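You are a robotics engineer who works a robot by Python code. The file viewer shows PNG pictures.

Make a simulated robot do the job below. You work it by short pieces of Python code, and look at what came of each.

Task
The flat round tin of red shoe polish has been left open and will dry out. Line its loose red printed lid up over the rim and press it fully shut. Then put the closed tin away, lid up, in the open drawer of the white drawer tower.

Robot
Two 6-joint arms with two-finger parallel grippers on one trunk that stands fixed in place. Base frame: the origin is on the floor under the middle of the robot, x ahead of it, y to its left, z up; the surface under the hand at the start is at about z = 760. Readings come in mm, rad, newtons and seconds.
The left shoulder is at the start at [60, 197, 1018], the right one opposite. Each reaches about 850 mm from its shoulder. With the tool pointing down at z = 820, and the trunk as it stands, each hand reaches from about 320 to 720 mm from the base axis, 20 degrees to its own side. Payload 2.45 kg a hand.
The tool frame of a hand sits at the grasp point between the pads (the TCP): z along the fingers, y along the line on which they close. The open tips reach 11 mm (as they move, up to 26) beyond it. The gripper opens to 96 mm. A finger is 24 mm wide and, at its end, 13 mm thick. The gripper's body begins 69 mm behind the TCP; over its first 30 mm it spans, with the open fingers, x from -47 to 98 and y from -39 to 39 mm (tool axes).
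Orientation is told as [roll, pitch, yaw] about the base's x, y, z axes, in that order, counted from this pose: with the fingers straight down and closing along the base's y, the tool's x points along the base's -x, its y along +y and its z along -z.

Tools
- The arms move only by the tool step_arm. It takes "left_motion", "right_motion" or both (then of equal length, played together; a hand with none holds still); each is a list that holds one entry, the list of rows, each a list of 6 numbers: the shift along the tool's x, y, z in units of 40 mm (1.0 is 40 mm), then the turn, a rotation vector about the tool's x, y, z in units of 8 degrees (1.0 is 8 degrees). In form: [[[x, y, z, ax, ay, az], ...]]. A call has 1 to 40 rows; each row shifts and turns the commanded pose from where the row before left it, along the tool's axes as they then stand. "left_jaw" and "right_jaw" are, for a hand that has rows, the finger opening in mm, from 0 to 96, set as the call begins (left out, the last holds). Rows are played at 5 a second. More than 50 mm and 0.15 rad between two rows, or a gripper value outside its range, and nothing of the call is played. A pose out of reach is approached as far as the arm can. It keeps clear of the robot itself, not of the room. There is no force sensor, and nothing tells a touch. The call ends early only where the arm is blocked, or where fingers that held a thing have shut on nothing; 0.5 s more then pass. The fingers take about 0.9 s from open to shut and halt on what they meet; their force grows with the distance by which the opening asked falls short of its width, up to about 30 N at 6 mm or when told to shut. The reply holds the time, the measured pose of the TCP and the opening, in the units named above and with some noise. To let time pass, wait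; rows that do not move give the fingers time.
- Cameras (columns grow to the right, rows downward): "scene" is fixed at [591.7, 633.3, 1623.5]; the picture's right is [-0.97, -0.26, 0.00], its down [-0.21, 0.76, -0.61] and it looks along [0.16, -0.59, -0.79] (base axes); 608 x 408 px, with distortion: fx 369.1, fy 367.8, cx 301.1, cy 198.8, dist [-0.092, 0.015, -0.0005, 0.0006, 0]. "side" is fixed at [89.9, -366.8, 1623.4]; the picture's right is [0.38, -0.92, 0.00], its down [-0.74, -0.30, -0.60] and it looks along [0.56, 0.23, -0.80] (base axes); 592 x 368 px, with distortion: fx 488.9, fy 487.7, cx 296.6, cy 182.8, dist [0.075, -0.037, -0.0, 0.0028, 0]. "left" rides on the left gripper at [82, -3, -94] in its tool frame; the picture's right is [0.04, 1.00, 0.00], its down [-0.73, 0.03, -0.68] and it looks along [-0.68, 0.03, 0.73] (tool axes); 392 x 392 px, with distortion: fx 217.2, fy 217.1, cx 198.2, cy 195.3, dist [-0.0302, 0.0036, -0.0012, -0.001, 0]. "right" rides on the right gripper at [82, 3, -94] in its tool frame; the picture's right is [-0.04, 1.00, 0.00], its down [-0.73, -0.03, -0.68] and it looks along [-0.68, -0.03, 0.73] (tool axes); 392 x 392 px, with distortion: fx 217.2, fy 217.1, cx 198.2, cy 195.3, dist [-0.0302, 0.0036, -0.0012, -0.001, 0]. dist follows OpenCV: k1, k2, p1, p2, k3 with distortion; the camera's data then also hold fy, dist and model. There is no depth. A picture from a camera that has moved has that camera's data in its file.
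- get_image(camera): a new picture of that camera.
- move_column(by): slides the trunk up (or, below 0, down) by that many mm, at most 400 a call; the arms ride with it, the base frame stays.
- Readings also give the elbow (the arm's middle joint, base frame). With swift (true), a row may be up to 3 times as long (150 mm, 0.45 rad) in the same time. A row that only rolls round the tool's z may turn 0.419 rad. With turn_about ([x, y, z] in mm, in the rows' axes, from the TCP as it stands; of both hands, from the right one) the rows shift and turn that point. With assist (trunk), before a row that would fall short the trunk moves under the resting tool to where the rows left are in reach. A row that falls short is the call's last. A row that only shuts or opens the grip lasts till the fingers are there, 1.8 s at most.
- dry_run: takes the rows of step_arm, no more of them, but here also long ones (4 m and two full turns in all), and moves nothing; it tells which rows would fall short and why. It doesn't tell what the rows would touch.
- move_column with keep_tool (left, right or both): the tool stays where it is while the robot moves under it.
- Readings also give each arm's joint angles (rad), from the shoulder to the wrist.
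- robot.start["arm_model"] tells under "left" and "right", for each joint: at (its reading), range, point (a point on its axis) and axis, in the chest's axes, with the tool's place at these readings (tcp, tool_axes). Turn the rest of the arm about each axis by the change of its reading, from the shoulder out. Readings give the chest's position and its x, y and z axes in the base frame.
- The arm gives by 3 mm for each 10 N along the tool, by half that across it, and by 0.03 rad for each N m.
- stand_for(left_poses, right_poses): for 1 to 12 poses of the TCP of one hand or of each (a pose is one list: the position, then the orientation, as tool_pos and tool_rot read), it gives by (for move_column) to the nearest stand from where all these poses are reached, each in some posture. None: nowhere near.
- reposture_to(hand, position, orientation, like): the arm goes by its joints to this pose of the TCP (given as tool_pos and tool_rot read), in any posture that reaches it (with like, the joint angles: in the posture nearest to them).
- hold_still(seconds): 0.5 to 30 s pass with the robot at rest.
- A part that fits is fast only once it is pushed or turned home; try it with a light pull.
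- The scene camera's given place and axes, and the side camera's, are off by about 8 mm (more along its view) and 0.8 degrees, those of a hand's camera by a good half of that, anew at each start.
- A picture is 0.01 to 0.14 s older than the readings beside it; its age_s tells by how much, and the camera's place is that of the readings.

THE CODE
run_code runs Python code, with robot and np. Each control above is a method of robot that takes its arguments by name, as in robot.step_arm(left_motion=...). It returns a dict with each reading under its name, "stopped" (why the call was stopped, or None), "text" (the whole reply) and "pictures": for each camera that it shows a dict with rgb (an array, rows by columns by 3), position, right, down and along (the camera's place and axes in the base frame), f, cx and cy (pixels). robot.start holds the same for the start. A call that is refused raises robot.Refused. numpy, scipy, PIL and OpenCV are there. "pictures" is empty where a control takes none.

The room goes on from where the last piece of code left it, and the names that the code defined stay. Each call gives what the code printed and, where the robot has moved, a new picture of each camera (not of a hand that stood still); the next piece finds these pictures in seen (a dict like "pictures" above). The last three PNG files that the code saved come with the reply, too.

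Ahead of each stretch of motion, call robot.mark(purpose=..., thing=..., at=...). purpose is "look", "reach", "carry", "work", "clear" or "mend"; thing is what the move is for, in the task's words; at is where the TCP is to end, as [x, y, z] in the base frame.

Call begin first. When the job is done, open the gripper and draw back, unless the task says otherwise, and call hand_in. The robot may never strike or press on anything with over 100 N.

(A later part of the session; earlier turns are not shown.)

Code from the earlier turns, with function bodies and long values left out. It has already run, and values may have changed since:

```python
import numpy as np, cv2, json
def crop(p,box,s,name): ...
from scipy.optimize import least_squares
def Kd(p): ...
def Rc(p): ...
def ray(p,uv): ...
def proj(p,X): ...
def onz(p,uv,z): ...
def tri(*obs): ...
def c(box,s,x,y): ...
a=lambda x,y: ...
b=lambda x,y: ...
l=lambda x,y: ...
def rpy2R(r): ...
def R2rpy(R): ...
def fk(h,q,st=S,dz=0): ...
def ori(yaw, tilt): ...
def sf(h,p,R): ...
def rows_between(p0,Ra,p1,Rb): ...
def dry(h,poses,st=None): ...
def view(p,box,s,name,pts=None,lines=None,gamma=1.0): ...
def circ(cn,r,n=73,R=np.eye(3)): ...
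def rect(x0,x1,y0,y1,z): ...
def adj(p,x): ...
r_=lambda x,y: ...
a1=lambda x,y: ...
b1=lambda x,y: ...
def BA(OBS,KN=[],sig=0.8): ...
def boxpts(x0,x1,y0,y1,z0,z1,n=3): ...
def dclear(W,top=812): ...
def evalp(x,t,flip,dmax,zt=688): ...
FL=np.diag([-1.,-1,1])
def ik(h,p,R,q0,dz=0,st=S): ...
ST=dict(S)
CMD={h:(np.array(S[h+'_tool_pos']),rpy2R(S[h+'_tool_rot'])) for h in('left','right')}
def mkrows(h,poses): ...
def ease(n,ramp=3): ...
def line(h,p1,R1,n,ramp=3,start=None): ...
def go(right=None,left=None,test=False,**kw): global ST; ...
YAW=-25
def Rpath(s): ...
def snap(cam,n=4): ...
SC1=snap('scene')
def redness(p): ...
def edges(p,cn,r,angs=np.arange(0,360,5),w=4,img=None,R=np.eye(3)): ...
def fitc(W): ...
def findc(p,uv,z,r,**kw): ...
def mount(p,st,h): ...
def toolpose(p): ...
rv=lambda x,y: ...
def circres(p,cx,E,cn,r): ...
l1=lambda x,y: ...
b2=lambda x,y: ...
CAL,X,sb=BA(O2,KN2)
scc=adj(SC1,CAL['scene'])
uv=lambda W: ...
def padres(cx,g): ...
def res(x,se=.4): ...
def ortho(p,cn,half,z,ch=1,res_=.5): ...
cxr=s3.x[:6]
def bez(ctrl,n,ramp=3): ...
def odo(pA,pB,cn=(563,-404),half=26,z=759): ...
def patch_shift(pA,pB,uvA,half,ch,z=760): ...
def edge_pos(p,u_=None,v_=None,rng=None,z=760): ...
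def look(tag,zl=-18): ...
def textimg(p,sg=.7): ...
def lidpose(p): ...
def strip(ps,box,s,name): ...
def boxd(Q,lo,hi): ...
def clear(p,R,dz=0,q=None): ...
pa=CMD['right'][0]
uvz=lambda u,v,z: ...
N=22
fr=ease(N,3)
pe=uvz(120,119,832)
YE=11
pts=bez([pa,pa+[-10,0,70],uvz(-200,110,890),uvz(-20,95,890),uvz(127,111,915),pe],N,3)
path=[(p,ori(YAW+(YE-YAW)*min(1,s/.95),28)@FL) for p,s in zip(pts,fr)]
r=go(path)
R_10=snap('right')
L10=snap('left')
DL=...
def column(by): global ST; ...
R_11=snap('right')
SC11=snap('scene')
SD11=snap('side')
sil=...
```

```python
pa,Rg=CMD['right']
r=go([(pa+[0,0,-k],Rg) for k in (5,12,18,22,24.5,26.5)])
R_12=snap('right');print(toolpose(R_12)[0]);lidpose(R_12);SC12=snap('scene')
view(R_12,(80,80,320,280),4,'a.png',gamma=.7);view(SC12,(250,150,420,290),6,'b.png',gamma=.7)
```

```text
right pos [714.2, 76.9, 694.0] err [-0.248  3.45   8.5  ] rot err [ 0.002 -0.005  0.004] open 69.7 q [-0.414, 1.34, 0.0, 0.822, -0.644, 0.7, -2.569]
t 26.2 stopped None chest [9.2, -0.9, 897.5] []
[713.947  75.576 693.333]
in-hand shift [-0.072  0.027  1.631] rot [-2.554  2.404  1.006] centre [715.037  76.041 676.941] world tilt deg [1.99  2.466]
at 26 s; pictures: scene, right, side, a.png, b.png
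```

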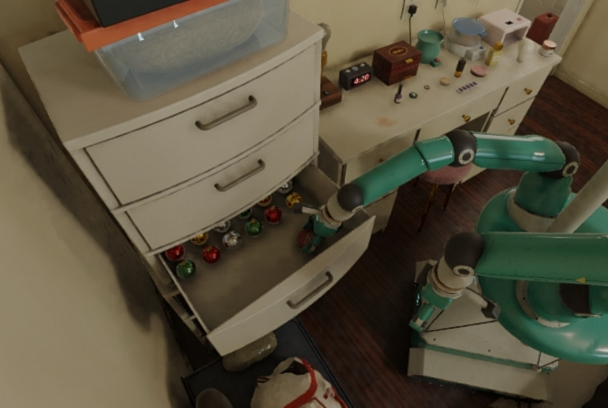

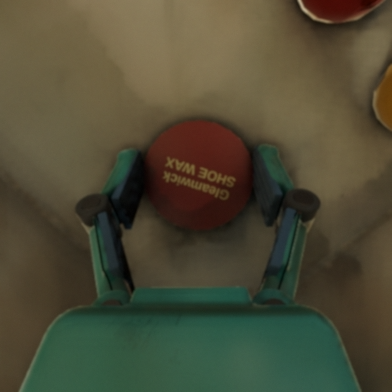

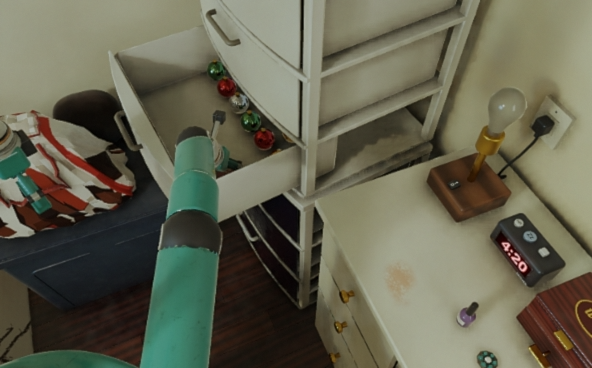

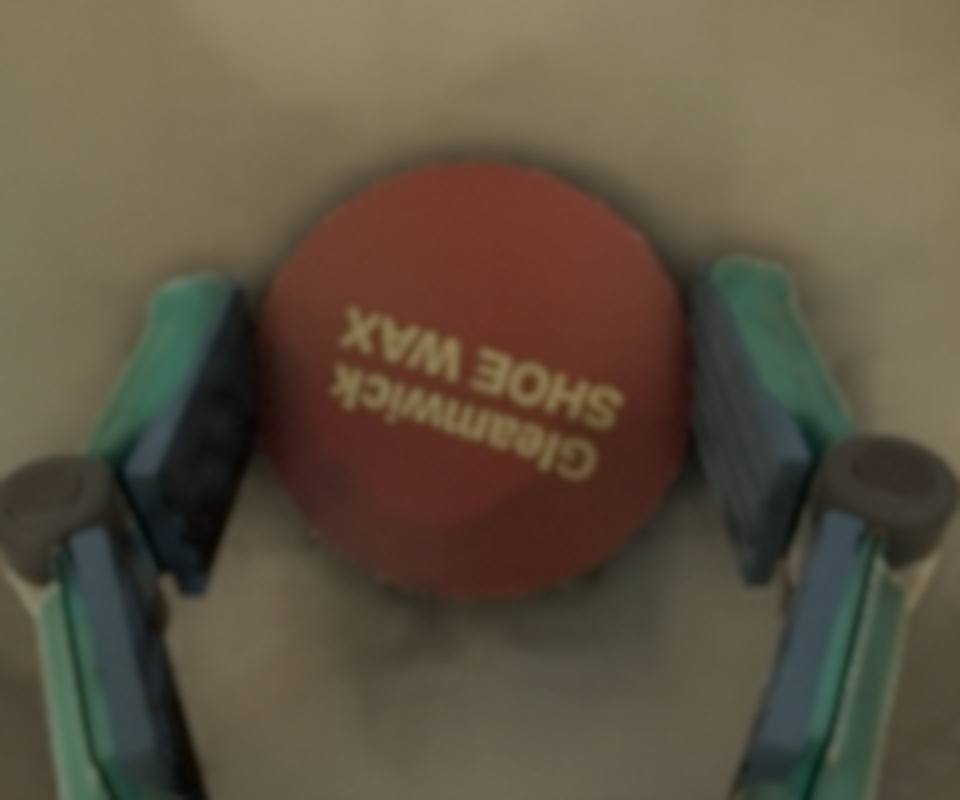

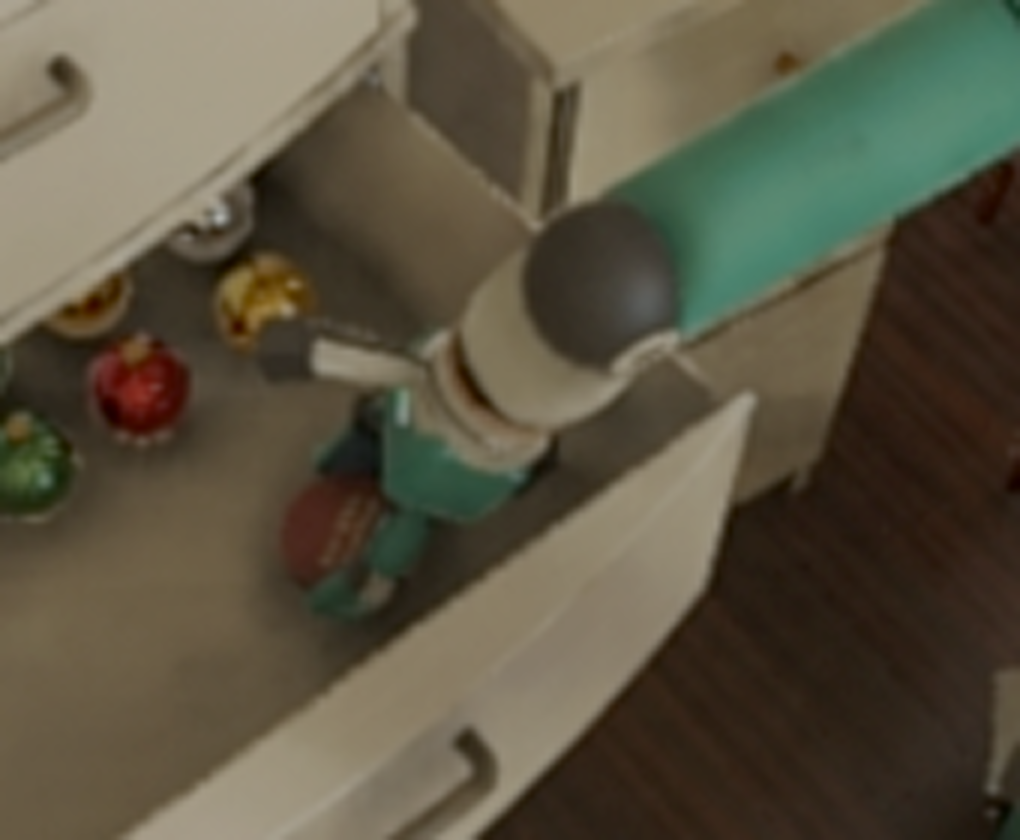

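```python
pa,Rg=CMD['right'];pb=pa+[0,0,5.5];pend=np.array([620,10,910.])
pts=bez([pb,pb+[0,0,120],pb+[-20,-12,200],pend],12,3)
path=[(pa+[0,0,4],Rg),(pb,Rg),(pb,Rg)]+[(p,ori(YE-8*s,28)@FL) for p,s in zip(pts,ease(12))]
qn=np.array(ST['right_joint angles']);worst=999
for p,R in path[3:]:
    o,qn,e=clear(p,R,-120,qn);worst=min(worst,min(o.values()));print(p.round(),o,qn,e)
txt=robot.dry_run(right_motion=[mkrows('right',path)])['text'];print(txt,worst)
if worst>18 and txt.startswith('every'):
    robot.mark(purpose='clear',thing='closed tin of red shoe polish',at=[620.,10.,910.])
    r=go(path,right_jaw=86)
    R_13=snap('right');SC13=snap('scene',8);SD13=snap('side')
    view(R_13,(0,0,392,392),2.5,'a.png',gamma=.7);view(SC13,(270,195,350,270),12,'b.png',gamma=.6);strip([SC1,SC13],(140,20,470,360),2,'c.png')
```

```text
[714.  73. 699.] {'side': 26, 'front': 24, 'tower': 60, 'handle': 126, 'baub': 46, 'table': 190} [-0.402  1.396  0.     0.704 -0.591  0.758 -2.635] 0.0
[714.  73. 714.] {'side': 27, 'front': 23, 'tower': 60, 'handle': 112, 'baub': 46, 'table': 190} [-0.411  1.373  0.     0.704 -0.585  0.783 -2.634] 0.0
[713.  73. 736.] {'side': 32, 'front': 26, 'tower': 60, 'handle': 92, 'baub': 47, 'table': 191} [-0.424  1.339  0.     0.703 -0.576  0.822 -2.633] 0.0
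[711.  71. 766.] {'side': 34, 'front': 29, 'tower': 61, 'handle': 69, 'baub': 59, 'table': 193} [-0.441  1.293  0.     0.702 -0.566  0.874 -2.63 ] 0.0
[707.  69. 796.] {'side': 37, 'front': 34, 'tower': 64, 'handle': 54, 'baub': 79, 'table': 195} [-0.458  1.242  0.     0.712 -0.561  0.92  -2.622] 0.0
[700.  64. 825.] {'side': 40, 'front': 40, 'tower': 67, 'handle': 56, 'baub': 100, 'table': 199} [-0.474  1.181  0.     0.743 -0.56   0.957 -2.608] 0.0
[689.  57. 852.] {'side': 51, 'front': 53, 'tower': 73, 'handle': 69, 'baub': 123, 'table': 204} [-0.489  1.104  0.     0.809 -0.567  0.977 -2.583] 0.0
[674.  47. 876.] {'side': 47, 'front': 62, 'tower': 82, 'handle': 90, 'baub': 146, 'table': 204} [-0.501  1.011  0.     0.915 -0.581  0.977 -2.545] 0.0
[655.  34. 894.] {'side': 51, 'front': 65, 'tower': 94, 'handle': 116, 'baub': 165, 'table': 201} [-0.511  0.906  0.     1.054 -0.603  0.958 -2.495] 0.0
[638.  22. 904.] {'side': 58, 'front': 67, 'tower': 105, 'handle': 138, 'baub': 177, 'table': 198} [-0.516  0.827  0.     1.168 -0.624  0.936 -2.452] 0.0
[626.  14. 908.] {'side': 63, 'front': 68, 'tower': 113, 'handle': 152, 'baub': 184, 'table': 197} [-0.518  0.775  0.     1.245 -0.639  0.919 -2.422] 0.0
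[620.  10. 910.] {'side': 65, 'front': 68, 'tower': 118, 'handle': 160, 'baub': 187, 'table': 196} [-0.519  0.75   0.     1.283 -0.647  0.91  -2.407] 0.0
every row is in reach 23
right pos [620.1, 12.3, 910.1] err [0.1 2.3 0.1] rot err [ 0.002 -0.001  0.003] open 86.7 q [-0.541, 0.709, 0.0, 1.339, -0.663, 0.899, -2.375]
t 29.6 stopped None chest [11.4, 0.5, 897.6] []
at 30 s; pictures: scene, right, side, a.png, b.png, c.png
```

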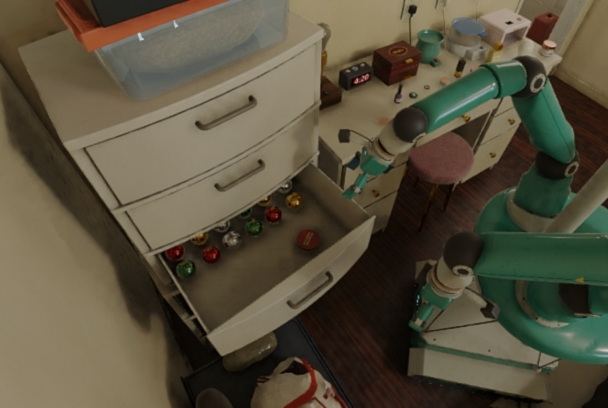

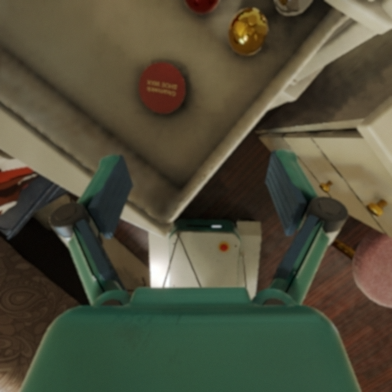

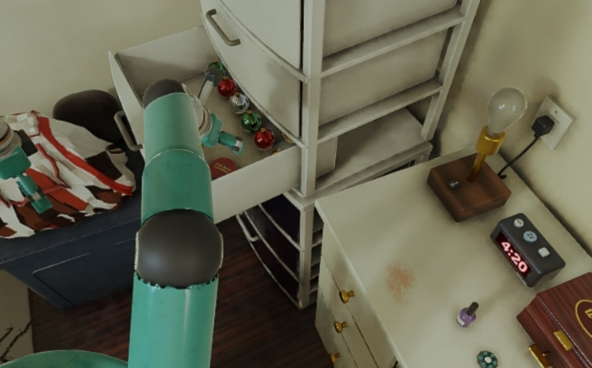

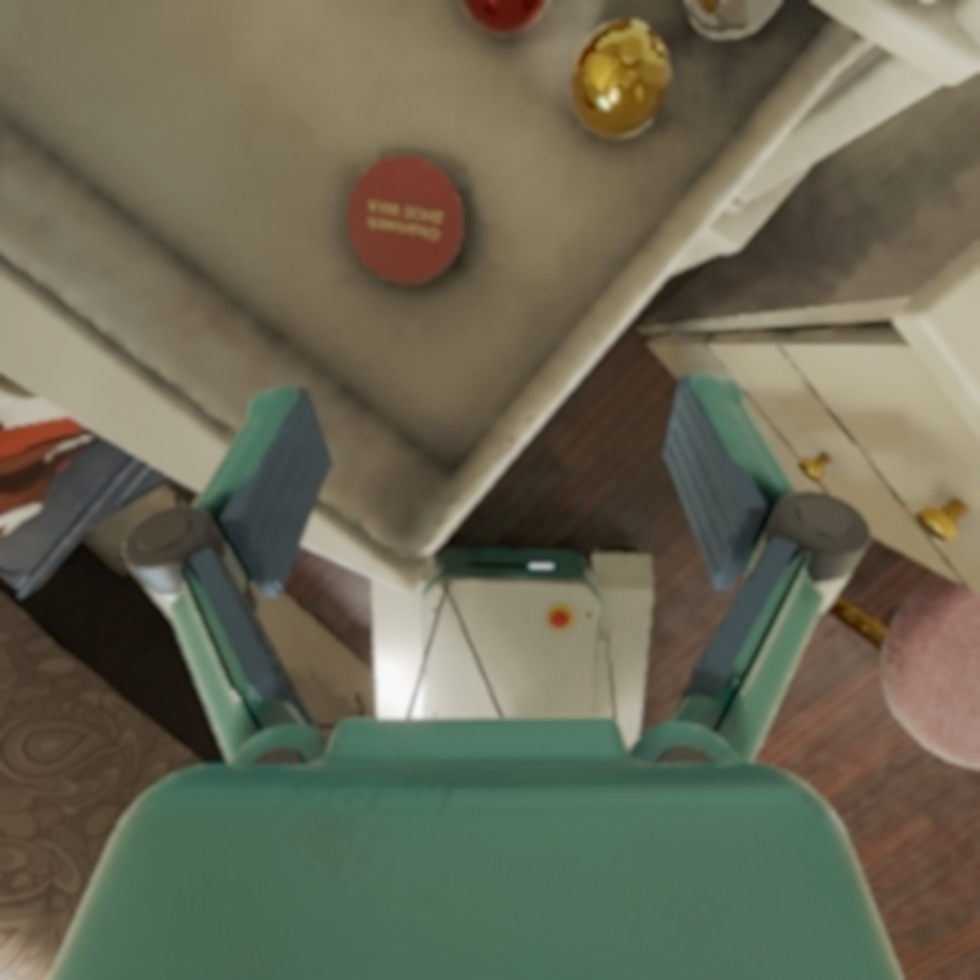

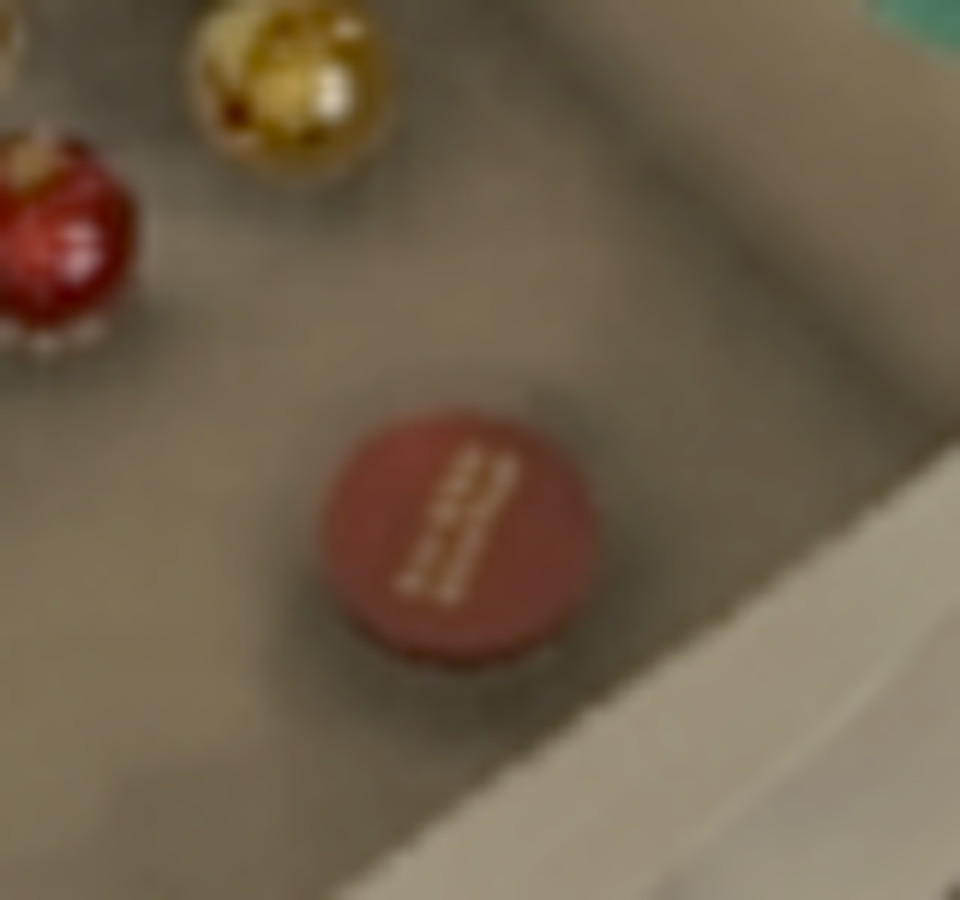

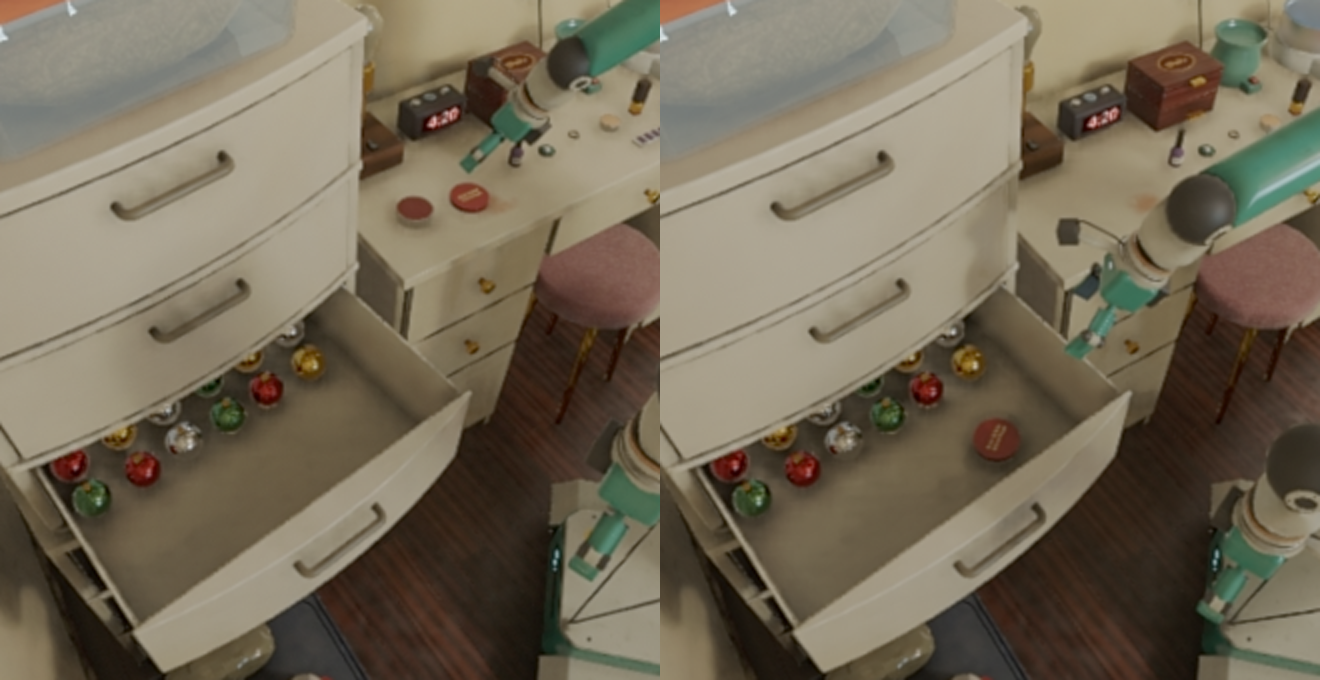

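Request:
hand_in()

```text
Handed in.
```

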